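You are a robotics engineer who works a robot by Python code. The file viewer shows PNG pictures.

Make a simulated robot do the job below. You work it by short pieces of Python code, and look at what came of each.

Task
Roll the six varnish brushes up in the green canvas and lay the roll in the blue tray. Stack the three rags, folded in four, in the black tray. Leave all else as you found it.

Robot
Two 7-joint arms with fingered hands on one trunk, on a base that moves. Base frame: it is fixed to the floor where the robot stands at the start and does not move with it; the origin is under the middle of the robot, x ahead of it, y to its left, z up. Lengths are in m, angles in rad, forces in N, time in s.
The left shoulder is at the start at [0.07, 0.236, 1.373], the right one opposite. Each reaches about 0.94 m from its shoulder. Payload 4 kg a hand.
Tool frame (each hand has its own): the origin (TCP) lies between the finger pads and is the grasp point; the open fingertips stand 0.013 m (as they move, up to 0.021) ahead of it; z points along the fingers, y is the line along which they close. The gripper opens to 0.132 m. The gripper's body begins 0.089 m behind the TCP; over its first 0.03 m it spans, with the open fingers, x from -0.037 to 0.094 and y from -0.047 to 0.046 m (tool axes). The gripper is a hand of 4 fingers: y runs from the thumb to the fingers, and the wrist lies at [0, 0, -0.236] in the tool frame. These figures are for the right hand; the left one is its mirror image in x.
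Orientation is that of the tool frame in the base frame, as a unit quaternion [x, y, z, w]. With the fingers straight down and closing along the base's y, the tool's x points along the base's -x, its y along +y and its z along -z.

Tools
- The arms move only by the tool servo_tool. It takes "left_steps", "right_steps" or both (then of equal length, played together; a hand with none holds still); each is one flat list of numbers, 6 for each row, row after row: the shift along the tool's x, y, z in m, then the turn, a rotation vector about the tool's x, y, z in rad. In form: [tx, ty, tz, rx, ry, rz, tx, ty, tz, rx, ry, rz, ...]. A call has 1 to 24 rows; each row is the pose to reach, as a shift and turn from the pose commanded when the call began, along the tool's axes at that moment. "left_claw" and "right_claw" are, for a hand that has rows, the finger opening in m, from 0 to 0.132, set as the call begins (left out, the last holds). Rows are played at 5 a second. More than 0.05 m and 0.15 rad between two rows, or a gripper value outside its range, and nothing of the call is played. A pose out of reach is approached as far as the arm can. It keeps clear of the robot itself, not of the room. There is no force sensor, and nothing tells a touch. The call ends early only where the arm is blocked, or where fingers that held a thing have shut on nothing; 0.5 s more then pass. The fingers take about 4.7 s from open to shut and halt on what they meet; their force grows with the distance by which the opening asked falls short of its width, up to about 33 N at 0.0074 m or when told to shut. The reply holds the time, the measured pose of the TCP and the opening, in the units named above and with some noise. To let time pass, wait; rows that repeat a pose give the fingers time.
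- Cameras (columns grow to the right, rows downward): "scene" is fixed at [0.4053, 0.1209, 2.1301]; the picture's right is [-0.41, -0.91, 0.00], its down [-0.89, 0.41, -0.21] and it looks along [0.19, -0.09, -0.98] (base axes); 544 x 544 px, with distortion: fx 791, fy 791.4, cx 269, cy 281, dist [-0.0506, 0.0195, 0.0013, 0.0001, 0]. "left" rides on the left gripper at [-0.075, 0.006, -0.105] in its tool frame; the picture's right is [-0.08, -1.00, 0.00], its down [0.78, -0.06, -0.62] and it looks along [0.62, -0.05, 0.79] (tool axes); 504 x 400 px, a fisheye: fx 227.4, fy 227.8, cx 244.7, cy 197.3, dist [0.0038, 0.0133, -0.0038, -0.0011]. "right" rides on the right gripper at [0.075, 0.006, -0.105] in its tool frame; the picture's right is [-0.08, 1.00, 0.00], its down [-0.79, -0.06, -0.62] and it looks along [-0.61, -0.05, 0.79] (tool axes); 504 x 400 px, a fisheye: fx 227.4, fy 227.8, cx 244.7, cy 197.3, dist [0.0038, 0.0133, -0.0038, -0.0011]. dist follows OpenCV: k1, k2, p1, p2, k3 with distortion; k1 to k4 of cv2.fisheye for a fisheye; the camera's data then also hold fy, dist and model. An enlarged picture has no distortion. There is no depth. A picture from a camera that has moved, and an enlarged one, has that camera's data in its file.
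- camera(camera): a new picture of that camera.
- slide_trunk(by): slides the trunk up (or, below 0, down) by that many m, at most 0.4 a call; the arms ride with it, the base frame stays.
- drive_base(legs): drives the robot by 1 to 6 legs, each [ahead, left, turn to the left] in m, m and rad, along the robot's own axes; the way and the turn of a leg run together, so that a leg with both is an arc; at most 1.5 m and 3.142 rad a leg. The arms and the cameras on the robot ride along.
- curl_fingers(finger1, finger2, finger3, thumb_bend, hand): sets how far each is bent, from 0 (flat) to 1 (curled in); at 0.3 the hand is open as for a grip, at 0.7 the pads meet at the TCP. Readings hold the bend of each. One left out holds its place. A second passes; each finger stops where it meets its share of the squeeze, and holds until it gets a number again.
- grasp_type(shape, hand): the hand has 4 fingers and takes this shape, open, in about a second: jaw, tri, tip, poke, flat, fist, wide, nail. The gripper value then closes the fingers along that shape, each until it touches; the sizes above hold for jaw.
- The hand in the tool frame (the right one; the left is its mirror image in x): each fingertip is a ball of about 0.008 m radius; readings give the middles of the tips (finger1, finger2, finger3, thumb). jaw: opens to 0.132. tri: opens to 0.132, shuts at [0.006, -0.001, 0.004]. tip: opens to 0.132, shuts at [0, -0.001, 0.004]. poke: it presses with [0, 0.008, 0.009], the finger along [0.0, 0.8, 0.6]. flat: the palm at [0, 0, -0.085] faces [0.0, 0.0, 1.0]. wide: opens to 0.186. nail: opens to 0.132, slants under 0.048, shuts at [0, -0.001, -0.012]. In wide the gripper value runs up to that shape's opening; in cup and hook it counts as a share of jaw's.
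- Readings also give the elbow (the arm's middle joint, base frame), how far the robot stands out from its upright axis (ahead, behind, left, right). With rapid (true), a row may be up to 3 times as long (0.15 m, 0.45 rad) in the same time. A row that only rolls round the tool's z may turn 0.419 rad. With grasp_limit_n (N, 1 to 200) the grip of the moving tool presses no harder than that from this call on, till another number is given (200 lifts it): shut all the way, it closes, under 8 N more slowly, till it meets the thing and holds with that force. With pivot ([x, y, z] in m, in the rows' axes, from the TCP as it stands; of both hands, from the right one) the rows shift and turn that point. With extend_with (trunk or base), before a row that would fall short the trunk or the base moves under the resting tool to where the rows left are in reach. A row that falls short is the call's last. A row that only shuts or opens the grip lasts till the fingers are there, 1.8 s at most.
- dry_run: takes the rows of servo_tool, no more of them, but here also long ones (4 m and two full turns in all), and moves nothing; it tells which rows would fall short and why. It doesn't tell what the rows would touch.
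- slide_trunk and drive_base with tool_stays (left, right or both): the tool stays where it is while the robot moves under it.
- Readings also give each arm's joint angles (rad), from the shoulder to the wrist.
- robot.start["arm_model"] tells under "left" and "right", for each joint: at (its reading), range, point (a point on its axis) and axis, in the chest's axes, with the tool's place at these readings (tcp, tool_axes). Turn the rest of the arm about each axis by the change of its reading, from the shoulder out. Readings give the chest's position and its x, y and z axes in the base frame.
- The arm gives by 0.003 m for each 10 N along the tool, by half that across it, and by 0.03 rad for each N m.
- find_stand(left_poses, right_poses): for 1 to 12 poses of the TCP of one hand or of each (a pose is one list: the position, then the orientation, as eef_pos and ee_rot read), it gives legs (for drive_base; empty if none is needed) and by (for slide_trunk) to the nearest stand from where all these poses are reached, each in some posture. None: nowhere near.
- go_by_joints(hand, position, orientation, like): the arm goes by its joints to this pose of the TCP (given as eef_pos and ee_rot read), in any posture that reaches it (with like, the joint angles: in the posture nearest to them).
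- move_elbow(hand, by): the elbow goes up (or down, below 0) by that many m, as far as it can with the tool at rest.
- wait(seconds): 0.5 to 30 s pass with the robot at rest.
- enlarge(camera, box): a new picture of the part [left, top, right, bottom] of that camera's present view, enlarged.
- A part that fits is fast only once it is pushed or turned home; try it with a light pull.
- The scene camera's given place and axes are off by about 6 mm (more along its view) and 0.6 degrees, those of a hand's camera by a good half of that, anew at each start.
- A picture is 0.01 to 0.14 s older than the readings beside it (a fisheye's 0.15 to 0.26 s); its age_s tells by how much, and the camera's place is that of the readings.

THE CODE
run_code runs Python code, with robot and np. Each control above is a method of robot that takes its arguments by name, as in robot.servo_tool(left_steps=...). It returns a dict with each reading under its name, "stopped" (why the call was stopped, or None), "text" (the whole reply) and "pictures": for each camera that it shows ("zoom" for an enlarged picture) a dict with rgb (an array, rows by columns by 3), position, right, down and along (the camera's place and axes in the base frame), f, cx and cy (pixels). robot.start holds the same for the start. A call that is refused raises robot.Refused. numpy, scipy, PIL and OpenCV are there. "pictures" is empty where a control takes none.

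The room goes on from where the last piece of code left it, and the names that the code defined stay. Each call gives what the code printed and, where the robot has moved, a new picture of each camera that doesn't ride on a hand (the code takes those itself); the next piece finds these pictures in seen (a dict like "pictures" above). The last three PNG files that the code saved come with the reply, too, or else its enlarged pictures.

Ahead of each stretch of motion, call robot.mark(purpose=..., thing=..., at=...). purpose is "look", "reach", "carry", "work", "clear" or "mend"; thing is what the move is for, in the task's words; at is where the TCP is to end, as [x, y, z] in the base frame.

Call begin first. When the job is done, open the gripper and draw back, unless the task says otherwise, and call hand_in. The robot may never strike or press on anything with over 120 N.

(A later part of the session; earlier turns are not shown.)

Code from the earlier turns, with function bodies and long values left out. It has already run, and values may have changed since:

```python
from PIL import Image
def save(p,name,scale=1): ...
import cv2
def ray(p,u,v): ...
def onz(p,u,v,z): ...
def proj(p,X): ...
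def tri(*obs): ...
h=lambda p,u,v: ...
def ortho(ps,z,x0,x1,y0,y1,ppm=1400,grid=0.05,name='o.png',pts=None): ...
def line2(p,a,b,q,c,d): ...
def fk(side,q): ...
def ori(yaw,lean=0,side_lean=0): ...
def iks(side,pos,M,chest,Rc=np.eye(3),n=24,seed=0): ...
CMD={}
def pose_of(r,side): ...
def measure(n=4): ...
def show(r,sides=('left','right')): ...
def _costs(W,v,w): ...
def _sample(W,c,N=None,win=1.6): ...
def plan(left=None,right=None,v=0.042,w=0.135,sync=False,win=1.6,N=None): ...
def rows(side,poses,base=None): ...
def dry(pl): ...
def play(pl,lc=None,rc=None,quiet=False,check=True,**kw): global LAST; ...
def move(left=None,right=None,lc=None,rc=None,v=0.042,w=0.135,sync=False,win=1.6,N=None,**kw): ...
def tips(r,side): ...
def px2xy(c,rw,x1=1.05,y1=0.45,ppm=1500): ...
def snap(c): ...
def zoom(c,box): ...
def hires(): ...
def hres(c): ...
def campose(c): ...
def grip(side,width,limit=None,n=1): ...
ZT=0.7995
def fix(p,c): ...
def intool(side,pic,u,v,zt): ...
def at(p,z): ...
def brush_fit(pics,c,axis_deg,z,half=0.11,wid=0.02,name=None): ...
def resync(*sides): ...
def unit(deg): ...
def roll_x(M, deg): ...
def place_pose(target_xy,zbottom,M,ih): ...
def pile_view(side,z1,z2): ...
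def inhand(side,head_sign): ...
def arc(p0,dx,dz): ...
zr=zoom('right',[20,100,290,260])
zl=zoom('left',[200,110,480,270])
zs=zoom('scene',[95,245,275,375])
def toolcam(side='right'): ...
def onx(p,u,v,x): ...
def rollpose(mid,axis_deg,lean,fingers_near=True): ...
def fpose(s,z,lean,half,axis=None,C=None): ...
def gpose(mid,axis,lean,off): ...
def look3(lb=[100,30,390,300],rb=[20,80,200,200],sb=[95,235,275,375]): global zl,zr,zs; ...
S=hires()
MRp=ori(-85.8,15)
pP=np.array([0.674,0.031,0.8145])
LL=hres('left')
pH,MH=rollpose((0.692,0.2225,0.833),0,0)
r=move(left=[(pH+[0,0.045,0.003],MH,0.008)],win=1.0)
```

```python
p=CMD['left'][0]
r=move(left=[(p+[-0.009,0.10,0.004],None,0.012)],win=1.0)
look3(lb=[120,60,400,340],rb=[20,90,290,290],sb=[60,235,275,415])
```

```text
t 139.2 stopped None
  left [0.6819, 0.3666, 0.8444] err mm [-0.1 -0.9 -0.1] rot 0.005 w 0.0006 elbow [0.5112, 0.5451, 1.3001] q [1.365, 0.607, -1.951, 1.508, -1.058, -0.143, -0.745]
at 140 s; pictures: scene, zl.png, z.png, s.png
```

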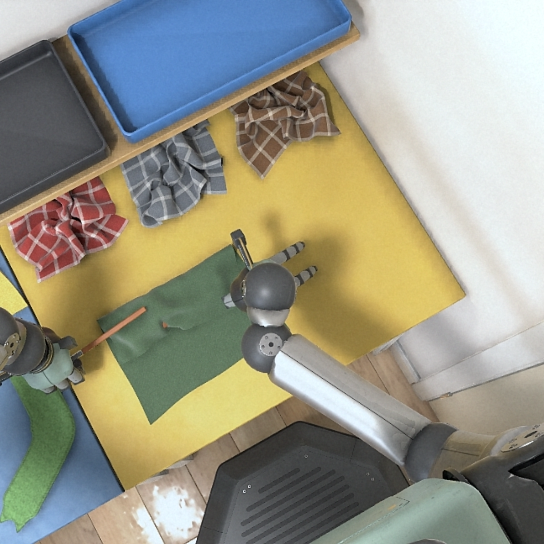

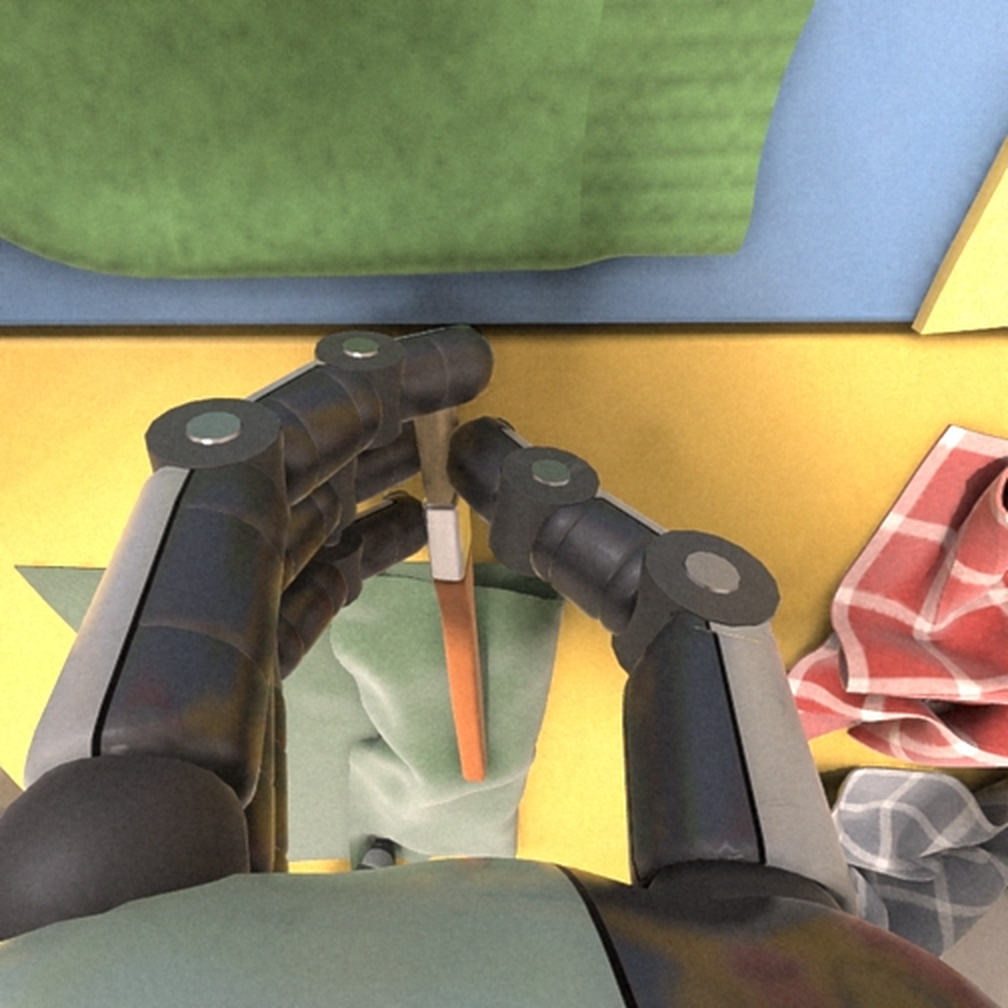

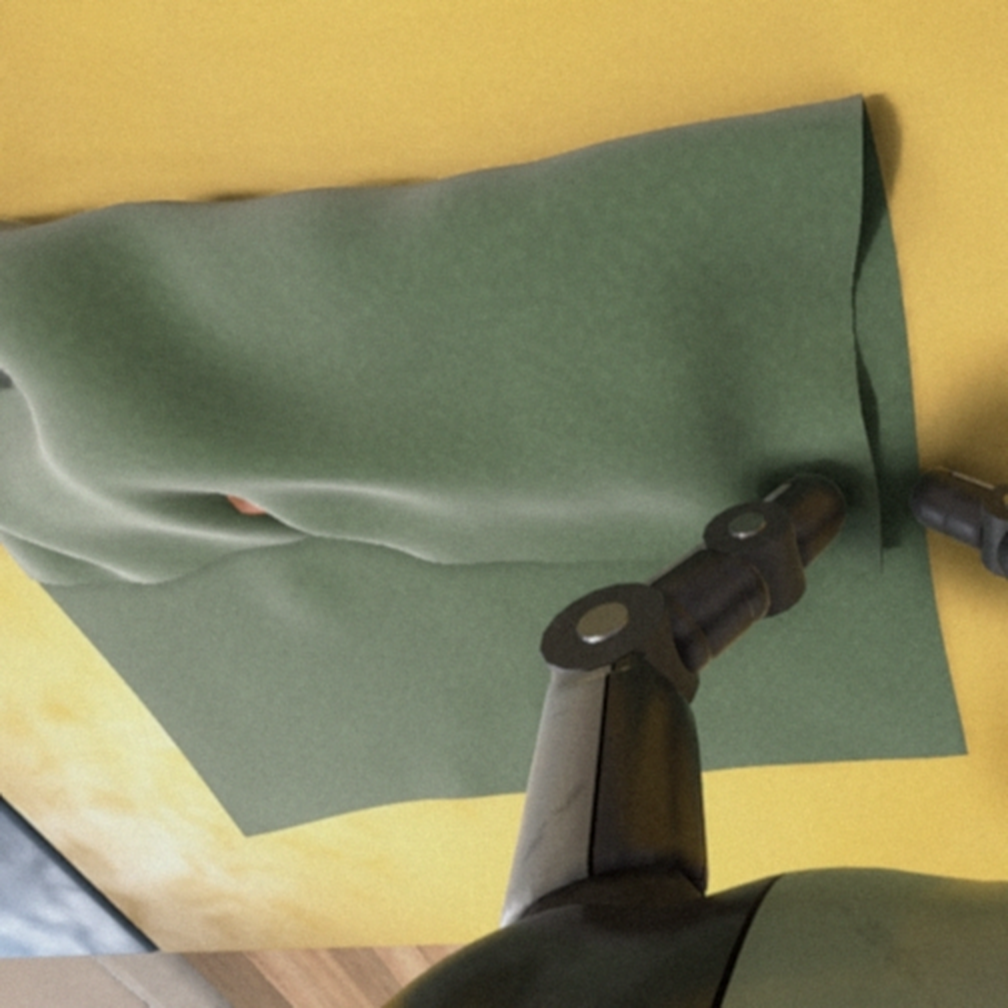

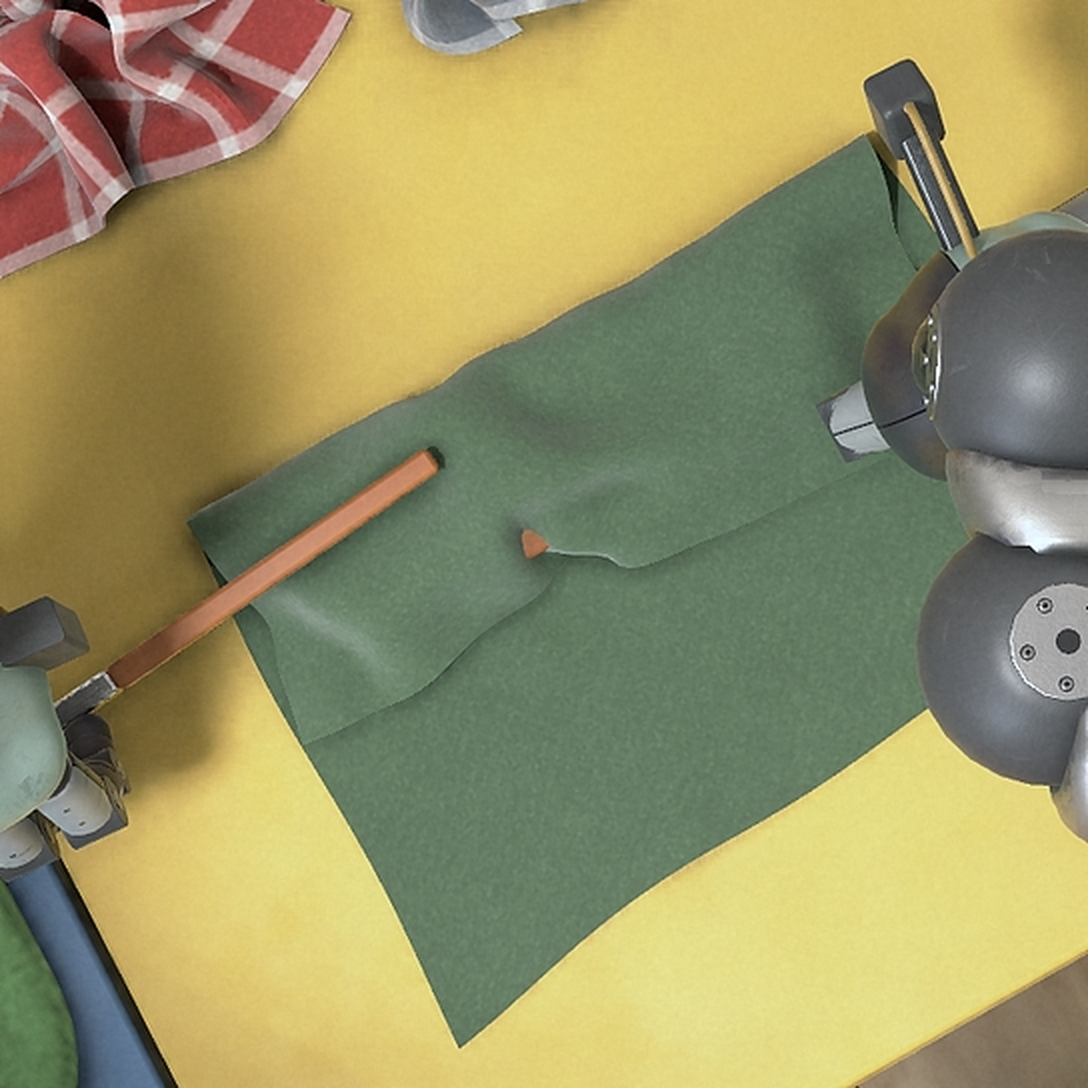

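```python
def avgzoom(c,box,n=3):
    ps=[zoom(c,box) for _ in range(n)]; p=dict(ps[0]); p['rgb']=np.mean([q['rgb'] for q in ps],0).astype(np.uint8); return p
def sweep(views,x0,x1,y0,y1,zs_,ppm=1500,win=15,name='hm.png',sig=3.0):
    sc=[]
    for z in zs_:
        gs=[]
        for v in views:
            im=ortho(v,z,x0,x1,y0,y1,ppm=ppm,name=None,grid=0).astype(np.float32).mean(2)
            ok=im>0
            g=np.log(im+5); g=cv2.GaussianBlur(g,(0,0),0.8); g=g-cv2.GaussianBlur(g,(0,0),sig); g=np.clip(g,-0.03,0.03); gs.append(g*ok)
        tot=0;n=0
        for i in range(len(gs)):
            for j in range(i):
                f=lambda a:cv2.GaussianBlur(a,(0,0),win/2.5)
                tot=tot+f(gs[i]*gs[j])/np.sqrt(f(gs[i]**2)*f(gs[j]**2)+1e-12); n+=1
        sc.append(tot/n)
    sc=np.array(sc); k=sc.argmax(0); Hm=np.array(zs_)[k]; conf=sc.max(0)
    col=cv2.applyColorMap(np.clip((Hm-zs_[0])/(zs_[-1]-zs_[0])*255,0,255).astype(np.uint8),cv2.COLORMAP_JET)[...,::-1].copy()
    col[conf<0.12]=60
    col=cv2.resize(col,None,fx=2,fy=2,interpolation=cv2.INTER_NEAREST)
    for x in np.arange(np.ceil(x0/.02)*.02,x1,.02):
        for y in np.arange(np.ceil(y0/.02)*.02,y1,.02):
            rr=min(int((x1-x)*ppm),Hm.shape[0]-1); cc=min(int((y1-y)*ppm),Hm.shape[1]-1)
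            if conf[rr,cc]>=0.12: cv2.putText(col,'%d'%round((Hm[rr,cc]-ZT)*1000),(2*cc-8,2*rr+5),0,0.45,(255,255,255),1)
        cv2.putText(col,'%.2f'%x,(0,2*int((x1-x)*ppm)-8),0,0.4,(0,0,0),1)
    for y in np.arange(np.ceil(y0/.02)*.02,y1,.02): cv2.putText(col,'%.2f'%y,(2*int((y1-y)*ppm)-12,12),0,0.4,(0,0,0),1)
    Image.fromarray(col).save(name); return Hm,conf
Vs=[[avgzoom('scene',[95,255,195,355]),avgzoom('scene',[165,235,265,335])],[avgzoom('right',[20,100,170,250]),avgzoom('right',[130,90,280,240])]]
Hm,conf=sweep(Vs,0.62,0.78,0.0,0.31,np.arange(0.796,0.846,0.001))
ortho(Vs[0],0.812,0.62,0.78,0.0,0.31,ppm=3000,grid=0.02);
```

```text
at 144 s; pictures: hm.png, o.png
```

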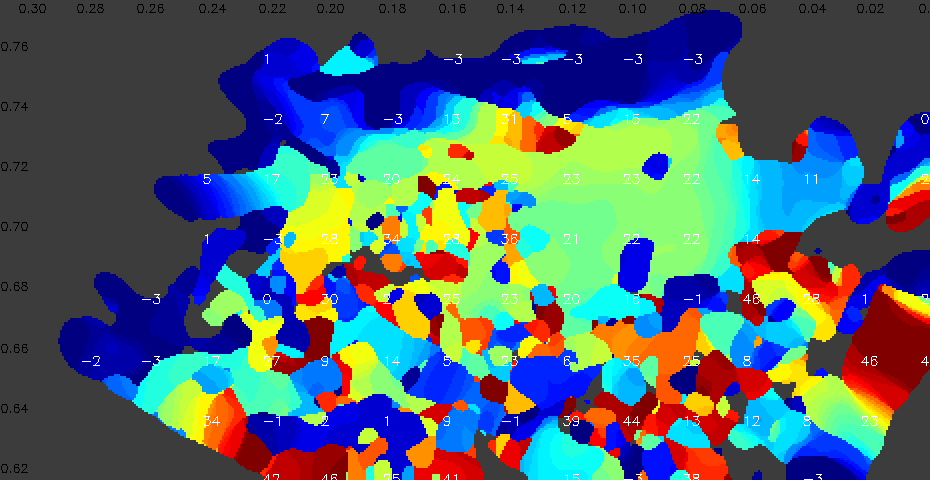

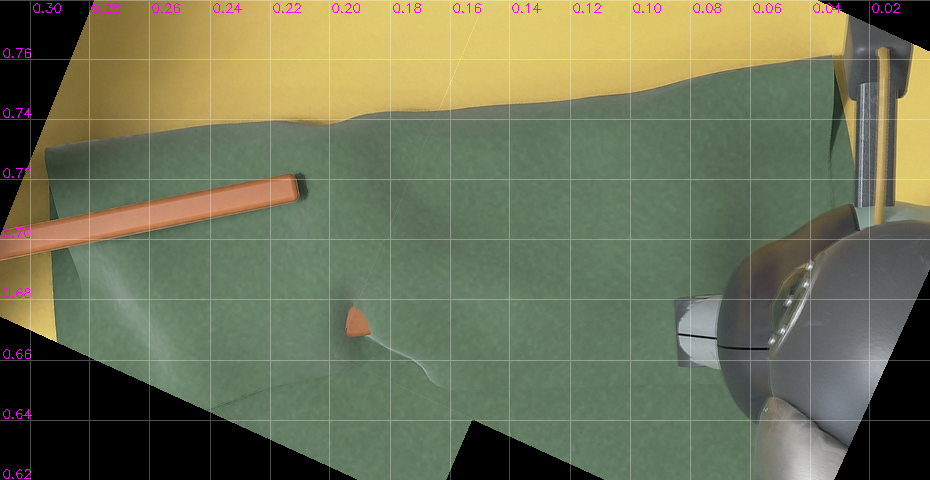

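```python
MRp=ori(-85.8,28); pP=np.array([0.6585,0.132,0.8145])
robot.mark(purpose='mend',thing='green canvas',at=list(pP))
p=CMD['right'][0]; q=CMD['left'][0]
r=move(right=[(p+[-0.004,0,0.018],None,0.015),(pP+[-0.008,-0.01,0.028],MRp),(pP+[-0.002,0,0.008],None,0.012),(pP,None,0.005)],left=[(q+[0,0.01,0.02],None),(q+[0,0.05,0.035],None)],rc=0.026,v=0.03)
print(tips(r,'right'))
look3(lb=[120,60,400,340],rb=[130,80,360,290],sb=[60,235,275,415])
```

```text
t 146.1 stopped None
  left [0.6817, 0.4163, 0.8795] err mm [-0.3 -1.2  0. ] rot 0.005 w 0.0 elbow [0.49, 0.5791, 1.3271] q [1.454, 0.728, -1.972, 1.573, -1.087, -0.093, -0.801]
  right [0.6592, 0.1324, 0.816] err mm [0.7 0.4 1.5] rot 0.003 w 0.0249 elbow [0.2751, -0.067, 1.0282] q [-0.031, -0.091, -0.738, 1.641, 0.997, -1.079, 1.276]
[[0.6807 0.0312 0.8371]
 [0.6633 0.1115 0.8113]
 [0.6407 0.0287 0.8157]
 [0.6596 0.1547 0.8123]]
at 147 s; pictures: scene, zl.png, z.png, s.png
```

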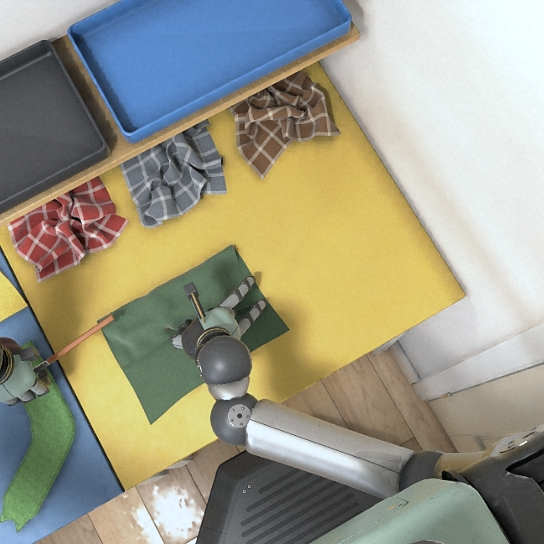

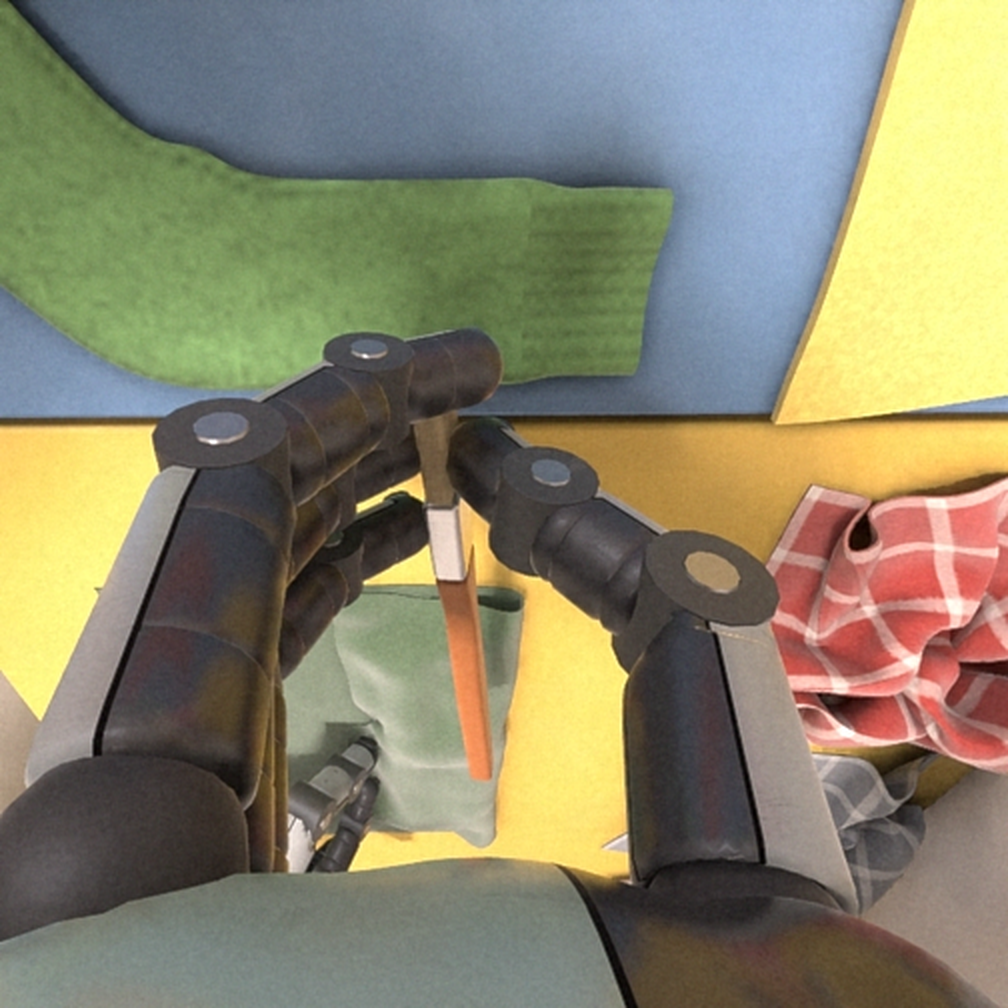

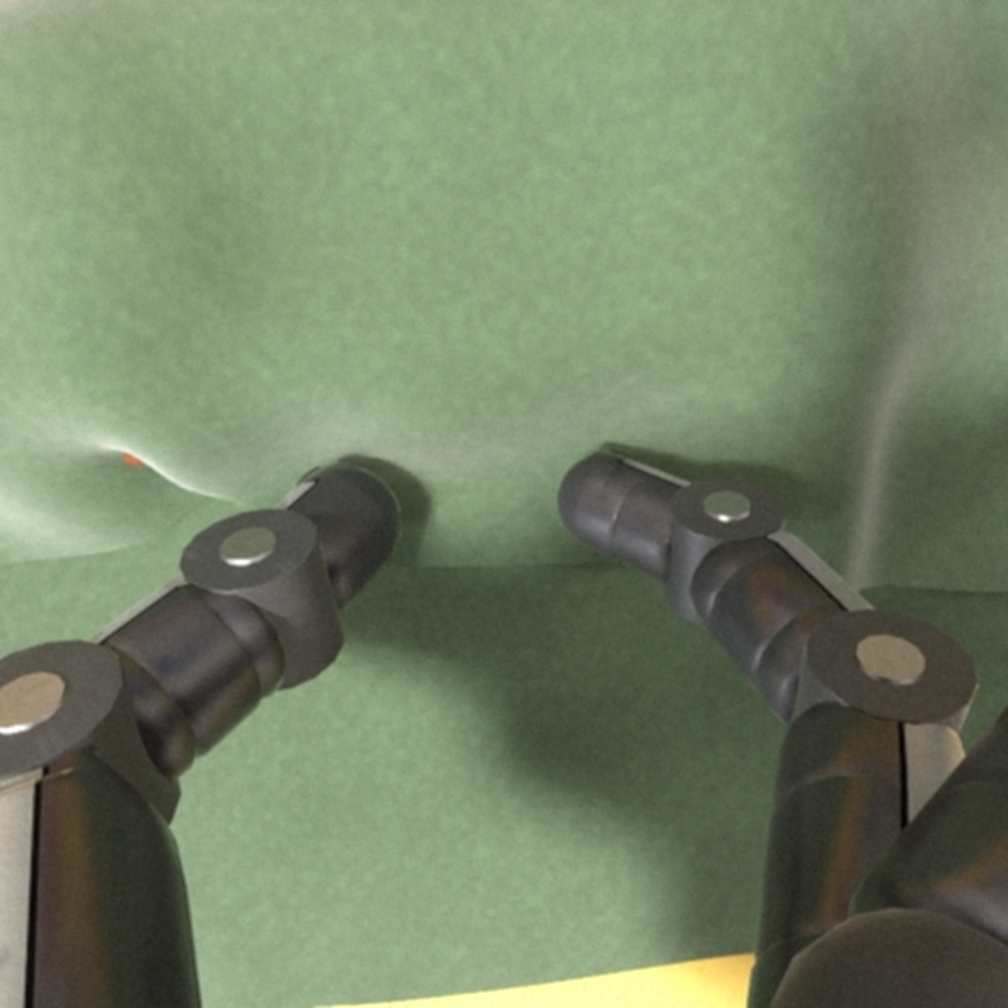

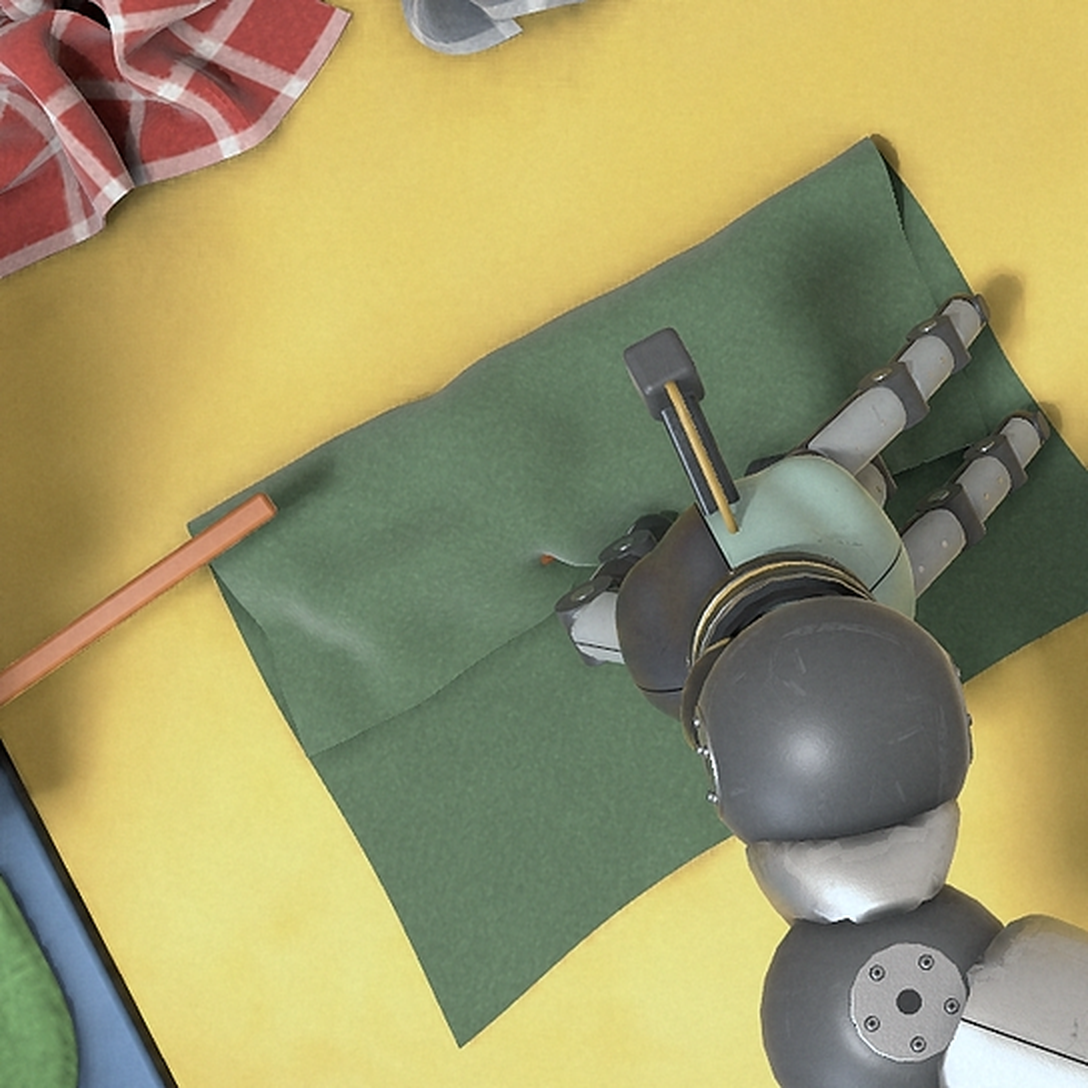

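```python
p,M=CMD['right']
r=play({'right':[(p+[0,0,0.0025],M)]*6},rc=0.0,grasp_limit_n=15,check=False)
r=move(right=[(p+[-0.002,0,0.028],None,0.007)],win=1.0)
look3(lb=[170,160,340,330],rb=[90,60,400,330],sb=[60,235,275,415])
```

```text
t 149.1 stopped None
  right [0.6593, 0.132, 0.8172] err mm [0.8 0.  0.2] rot 0.005 w 0.0 elbow [0.276, -0.0668, 1.0268] q [-0.028, -0.089, -0.744, 1.644, 1.009, -1.084, 1.269]
t 150.7 stopped None
  right [0.6575, 0.1316, 0.8415] err mm [ 1.  -0.4 -1. ] rot 0.006 w 0.0 elbow [0.2921, -0.0748, 1.0268] q [0.024, -0.059, -0.822, 1.695, 1.173, -1.159, 1.183]
at 151 s; pictures: scene, zl.png, z.png, s.png
```

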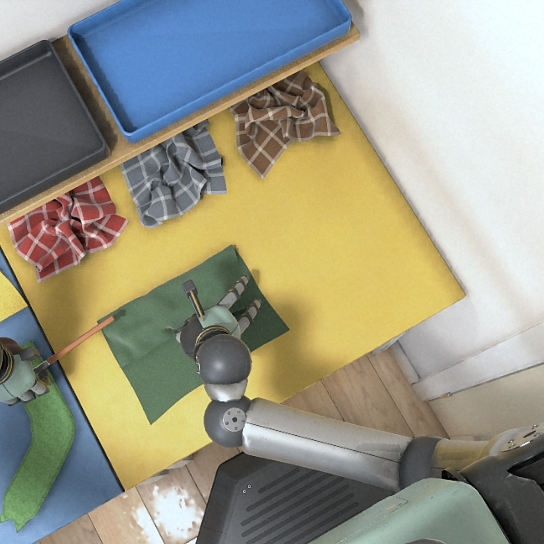

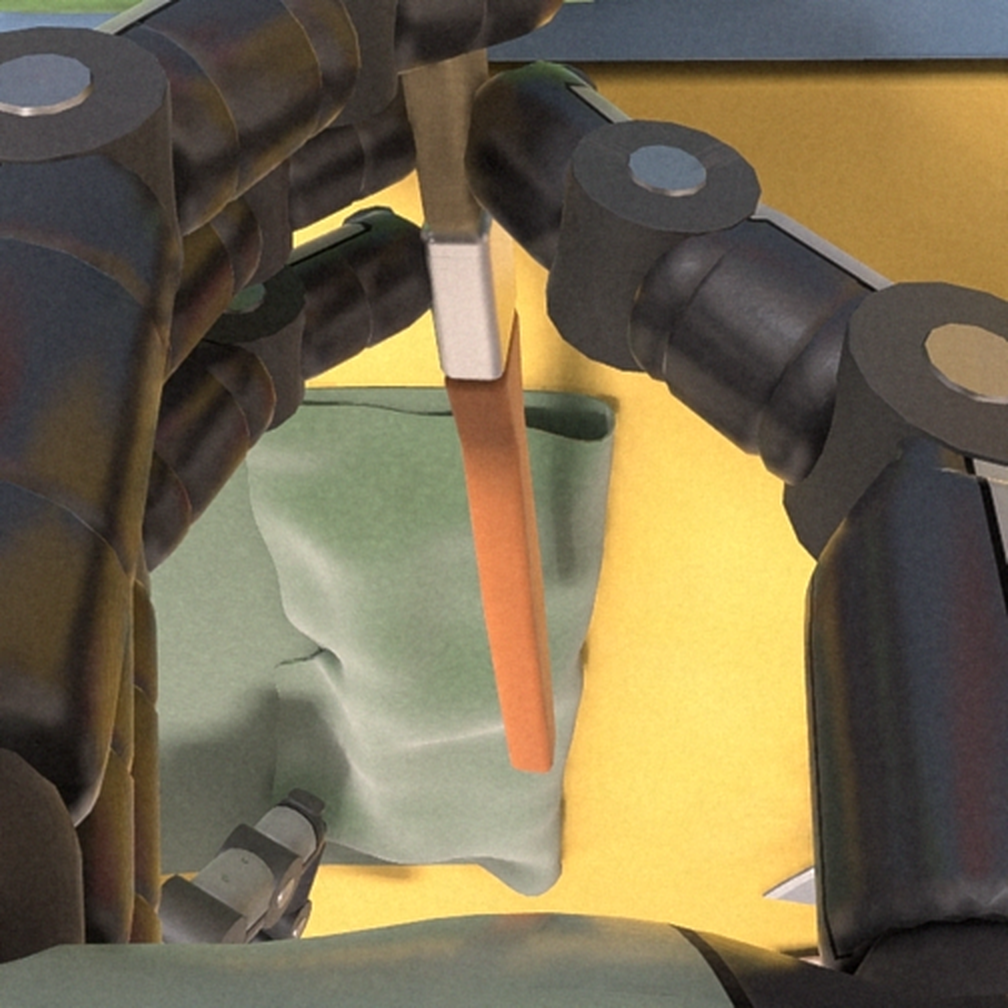

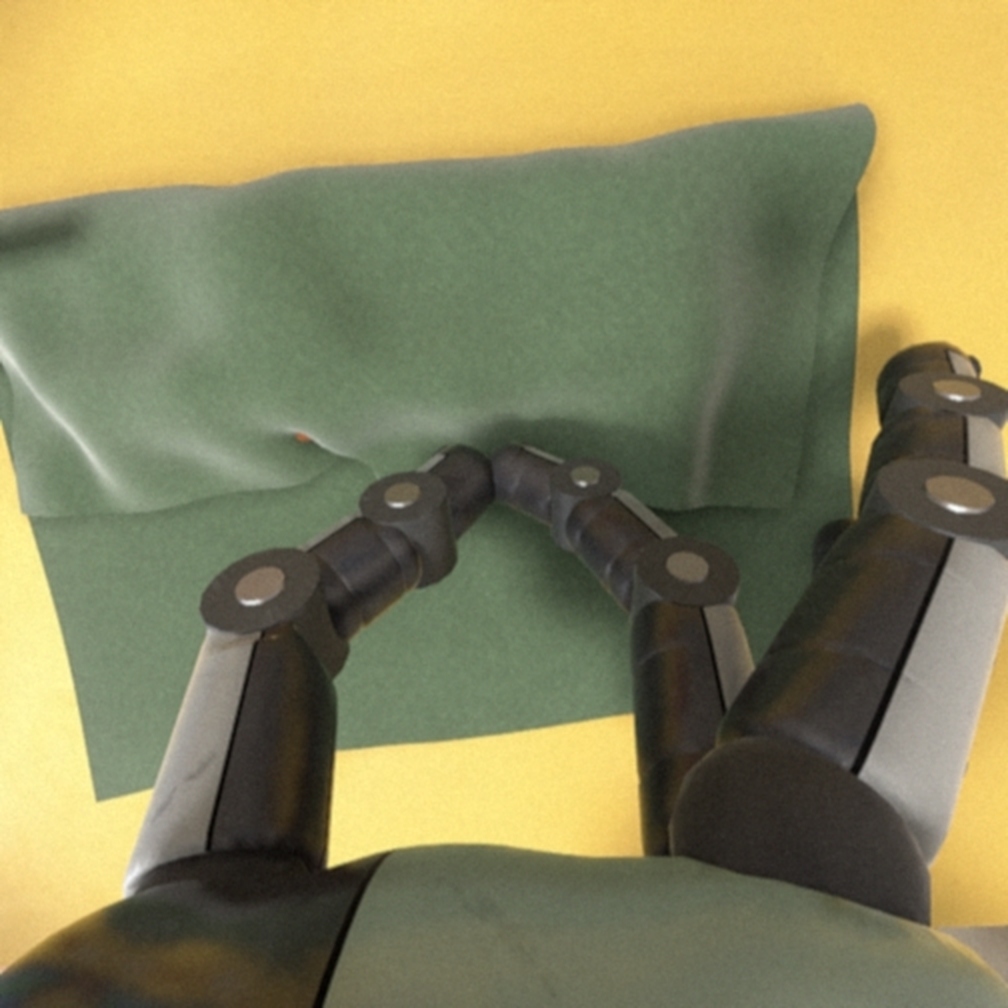

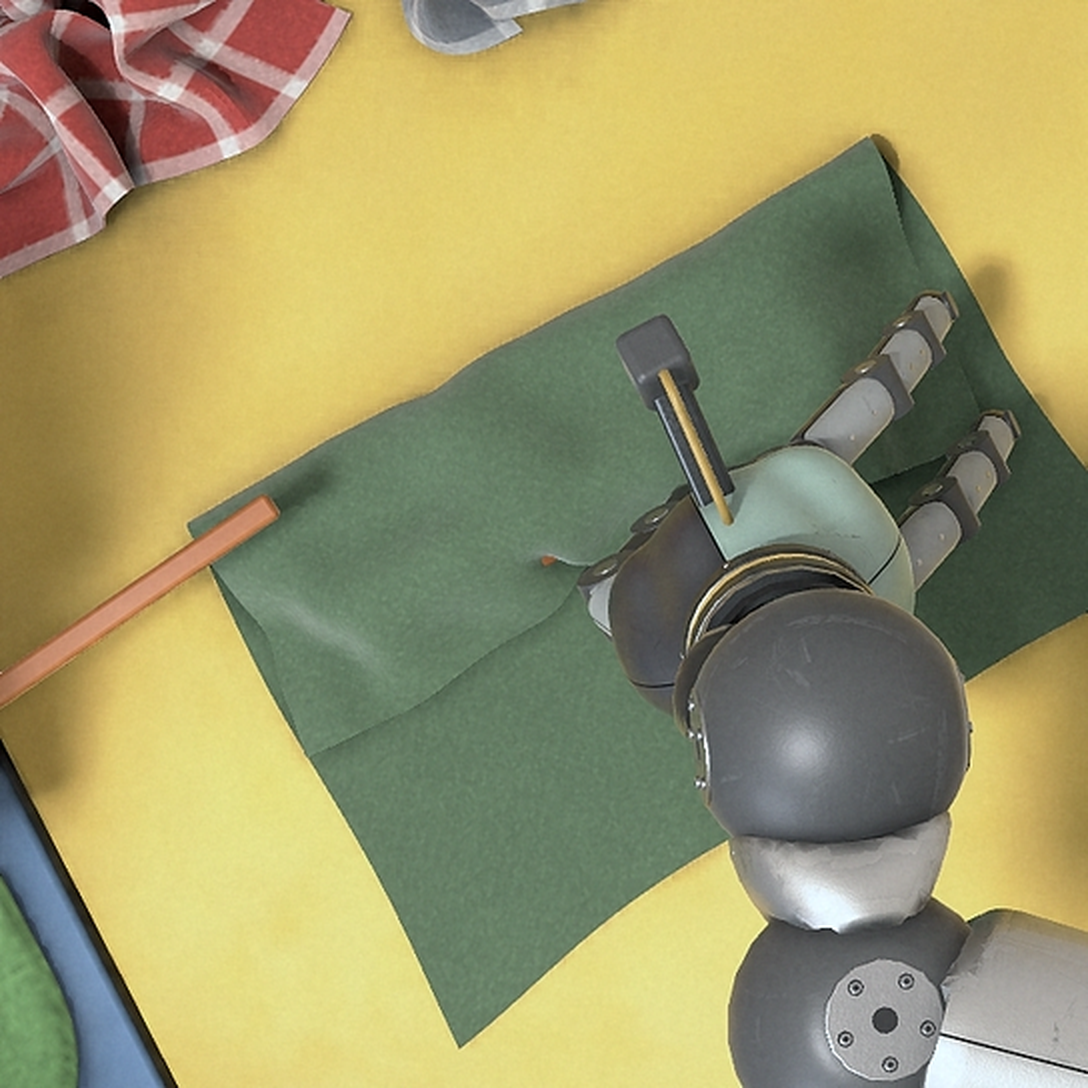

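```python
pP=np.array([0.6555,0.131,0.8125])
r=move(right=[(pP+[0,0,0.015],None,None,4),(pP,None,0.005)],rc=0.03,win=1.0)
r=play({'right':[CMD['right']]*6},rc=0.0,check=False)
save(zoom('right',[130,80,360,290]),'z0.png',2)
p=CMD['right'][0]
r=move(right=[(p+[-0.001,0,0.028],None,0.007)],win=1.0)
zl=zoom('left',[170,160,340,330]); save(zl,'zl.png',2); save(zoom('right',[90,60,400,330]),'z.png',2)
```

```text
t 153.5 stopped None
  right [0.6563, 0.1317, 0.8152] err mm [0.8 0.7 2.7] rot 0.004 w 0.0308 elbow [0.2711, -0.0689, 1.0269] q [-0.042, -0.087, -0.737, 1.651, 0.988, -1.075, 1.281]
t 156.4 stopped None
  right [0.6566, 0.1327, 0.8164] err mm [1.1 1.7 3.9] rot 0.008 w 0.0 elbow [0.2711, -0.0689, 1.0269] q [-0.042, -0.087, -0.738, 1.653, 0.988, -1.075, 1.281]
t 159.1 stopped None
  right [0.6555, 0.131, 0.84] err mm [ 1.   0.  -0.5] rot 0.005 w 0.0 elbow [0.291, -0.0761, 1.0269] q [0.019, -0.056, -0.824, 1.696, 1.168, -1.155, 1.19]
at 159 s; pictures: scene, z0.png, zl.png, z.png
```

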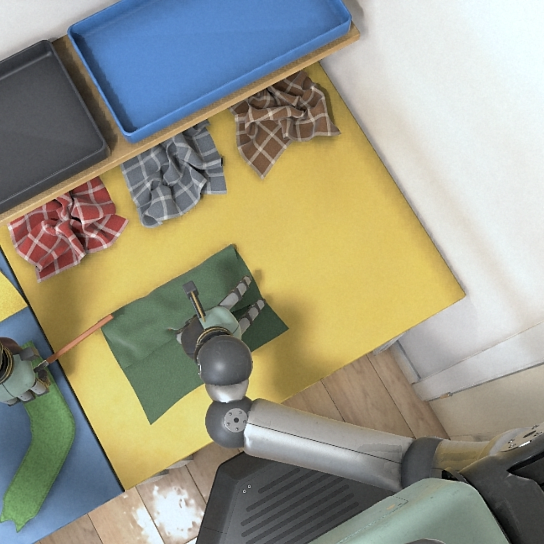

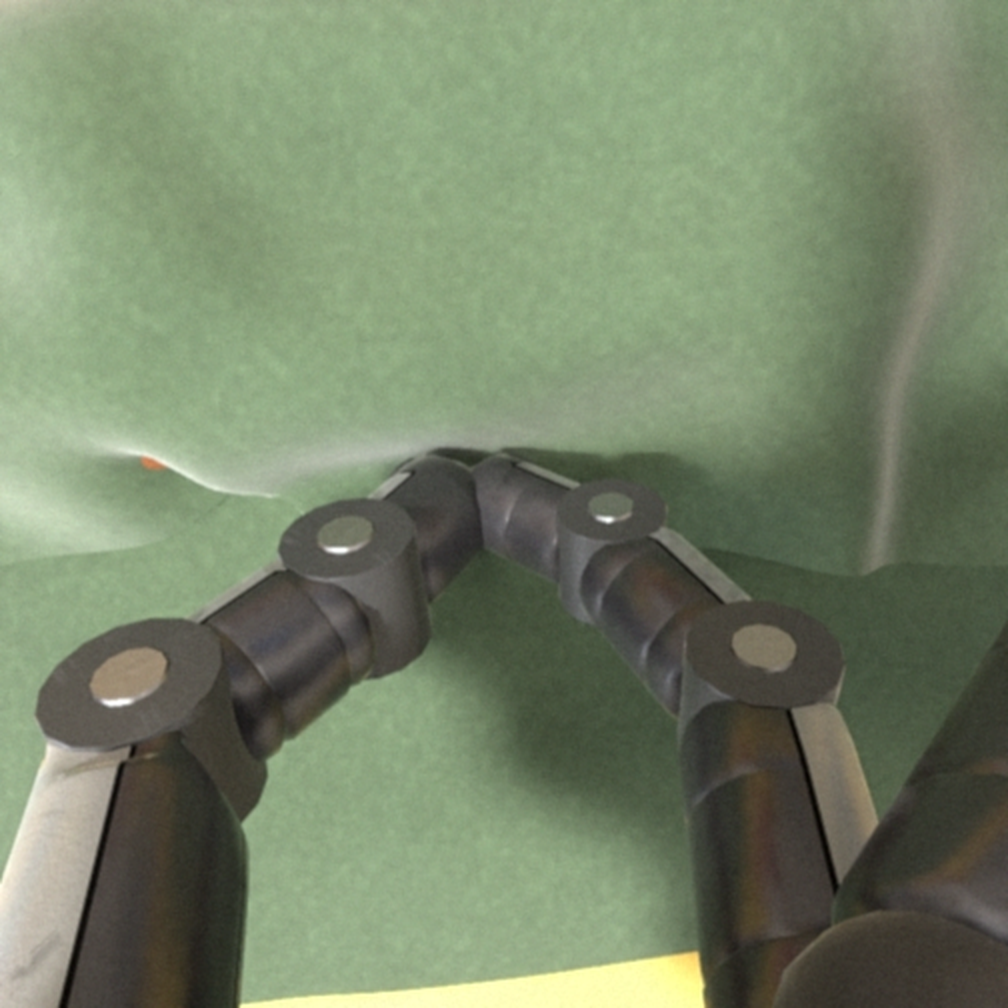

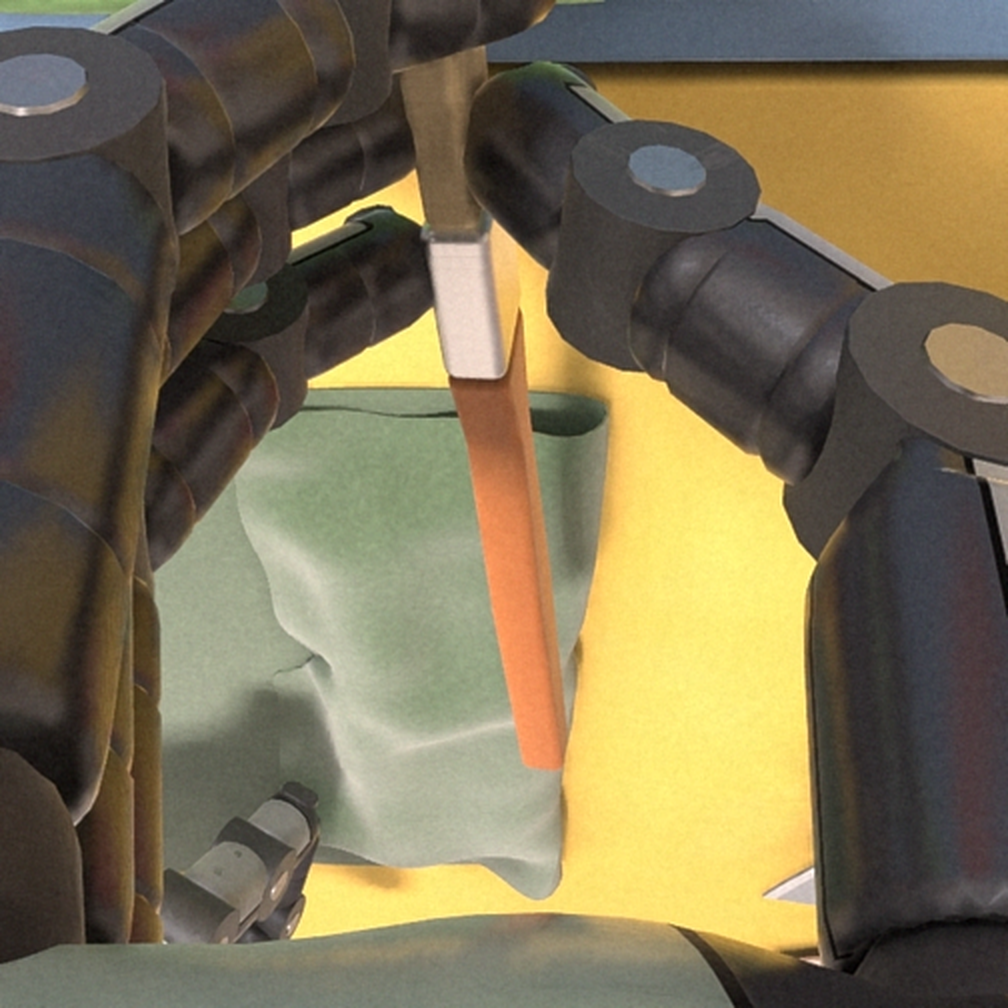

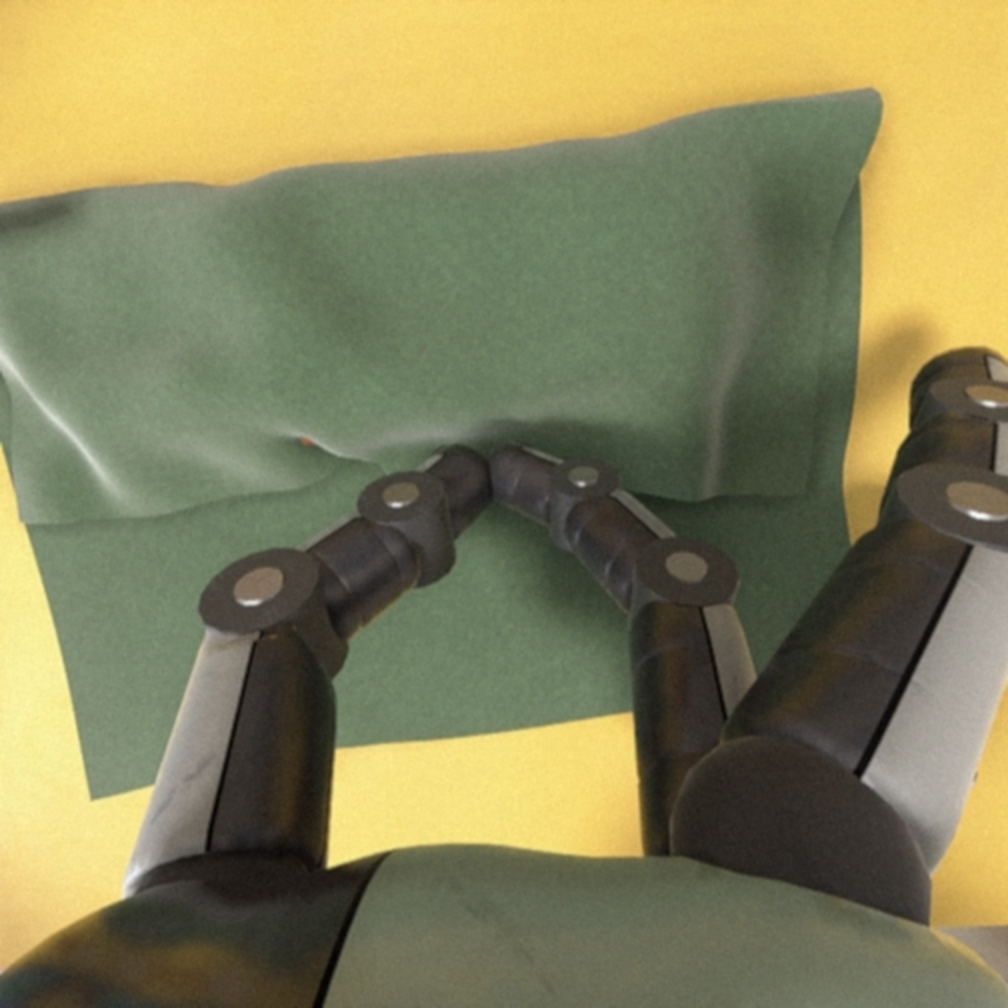

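```python
zr=zoom('right',[90,60,400,330]); zl=zoom('left',[170,160,340,330]); zs=zoom('scene',[60,235,275,415])
print('tail',tri(h(zl,541,766),h(zs,272,505)))
print('ridge R edge',onz(zr,708/2,497/2,0.808),'mid',onz(zr,722/2,400/2,0.815),'corner',onz(zr,806/2,491/2,0.803))
print('ridge L edge',onz(zr,115/2,497/2,0.81),'corner',onz(zr,22/2,522/2,0.803), 'scene corner',onz(zs,310/2,757/2,0.803))
pB,MB=rollpose((0.503,0.255,0.8225),-4,-28)
q=CMD['left'][0]; p=CMD['right'][0]
robot.mark(purpose='mend',thing='varnish brush',at=list(pB))
pl=plan(left=[(q+[-0.10,-0.04,0.0],None),(pB+[0,0,0.035],MB),(pB,None,0.015)],right=[((0.652,0.06,0.845),None)])
r=play(pl,rc=0.03)
print(tips(r,'left'))
look3(lb=[120,60,400,340],rb=[90,60,400,330],sb=[60,255,295,475])
```

```text
tail (array([0.7129, 0.2602, 0.8744]), [0.0022, 0.0022])
ridge R edge [0.6491 0.0655 0.808 ] mid [0.6777 0.066  0.815 ] corner [0.6505 0.0337 0.803 ]
ridge L edge [0.6479 0.2491 0.81  ] corner [0.6382 0.2871 0.803 ] scene corner [0.643  0.2884 0.803 ]
t 162.2 stopped None
  left [0.505, 0.2529, 0.8268] err mm [ 0.8 -2.  -0.1] rot 0.006 w 0.0 elbow [0.5462, 0.4551, 1.2648] q [1.293, 0.319, -2.044, 1.548, -1.227, 0.176, -0.487]
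  right [0.6531, 0.0591, 0.8442] err mm [ 1.1 -0.9 -0.8] rot 0.004 w 0.0286 elbow [0.259, -0.1171, 1.023] q [-0.089, 0.047, -0.677, 1.868, 1.037, -1.194, 1.176]
[[0.5058 0.2756 0.8234]
 [0.4921 0.2542 0.8274]
 [0.4937 0.2312 0.827 ]
 [0.5102 0.2522 0.8204]]
at 162 s; pictures: scene, zl.png, z.png, s.png
```

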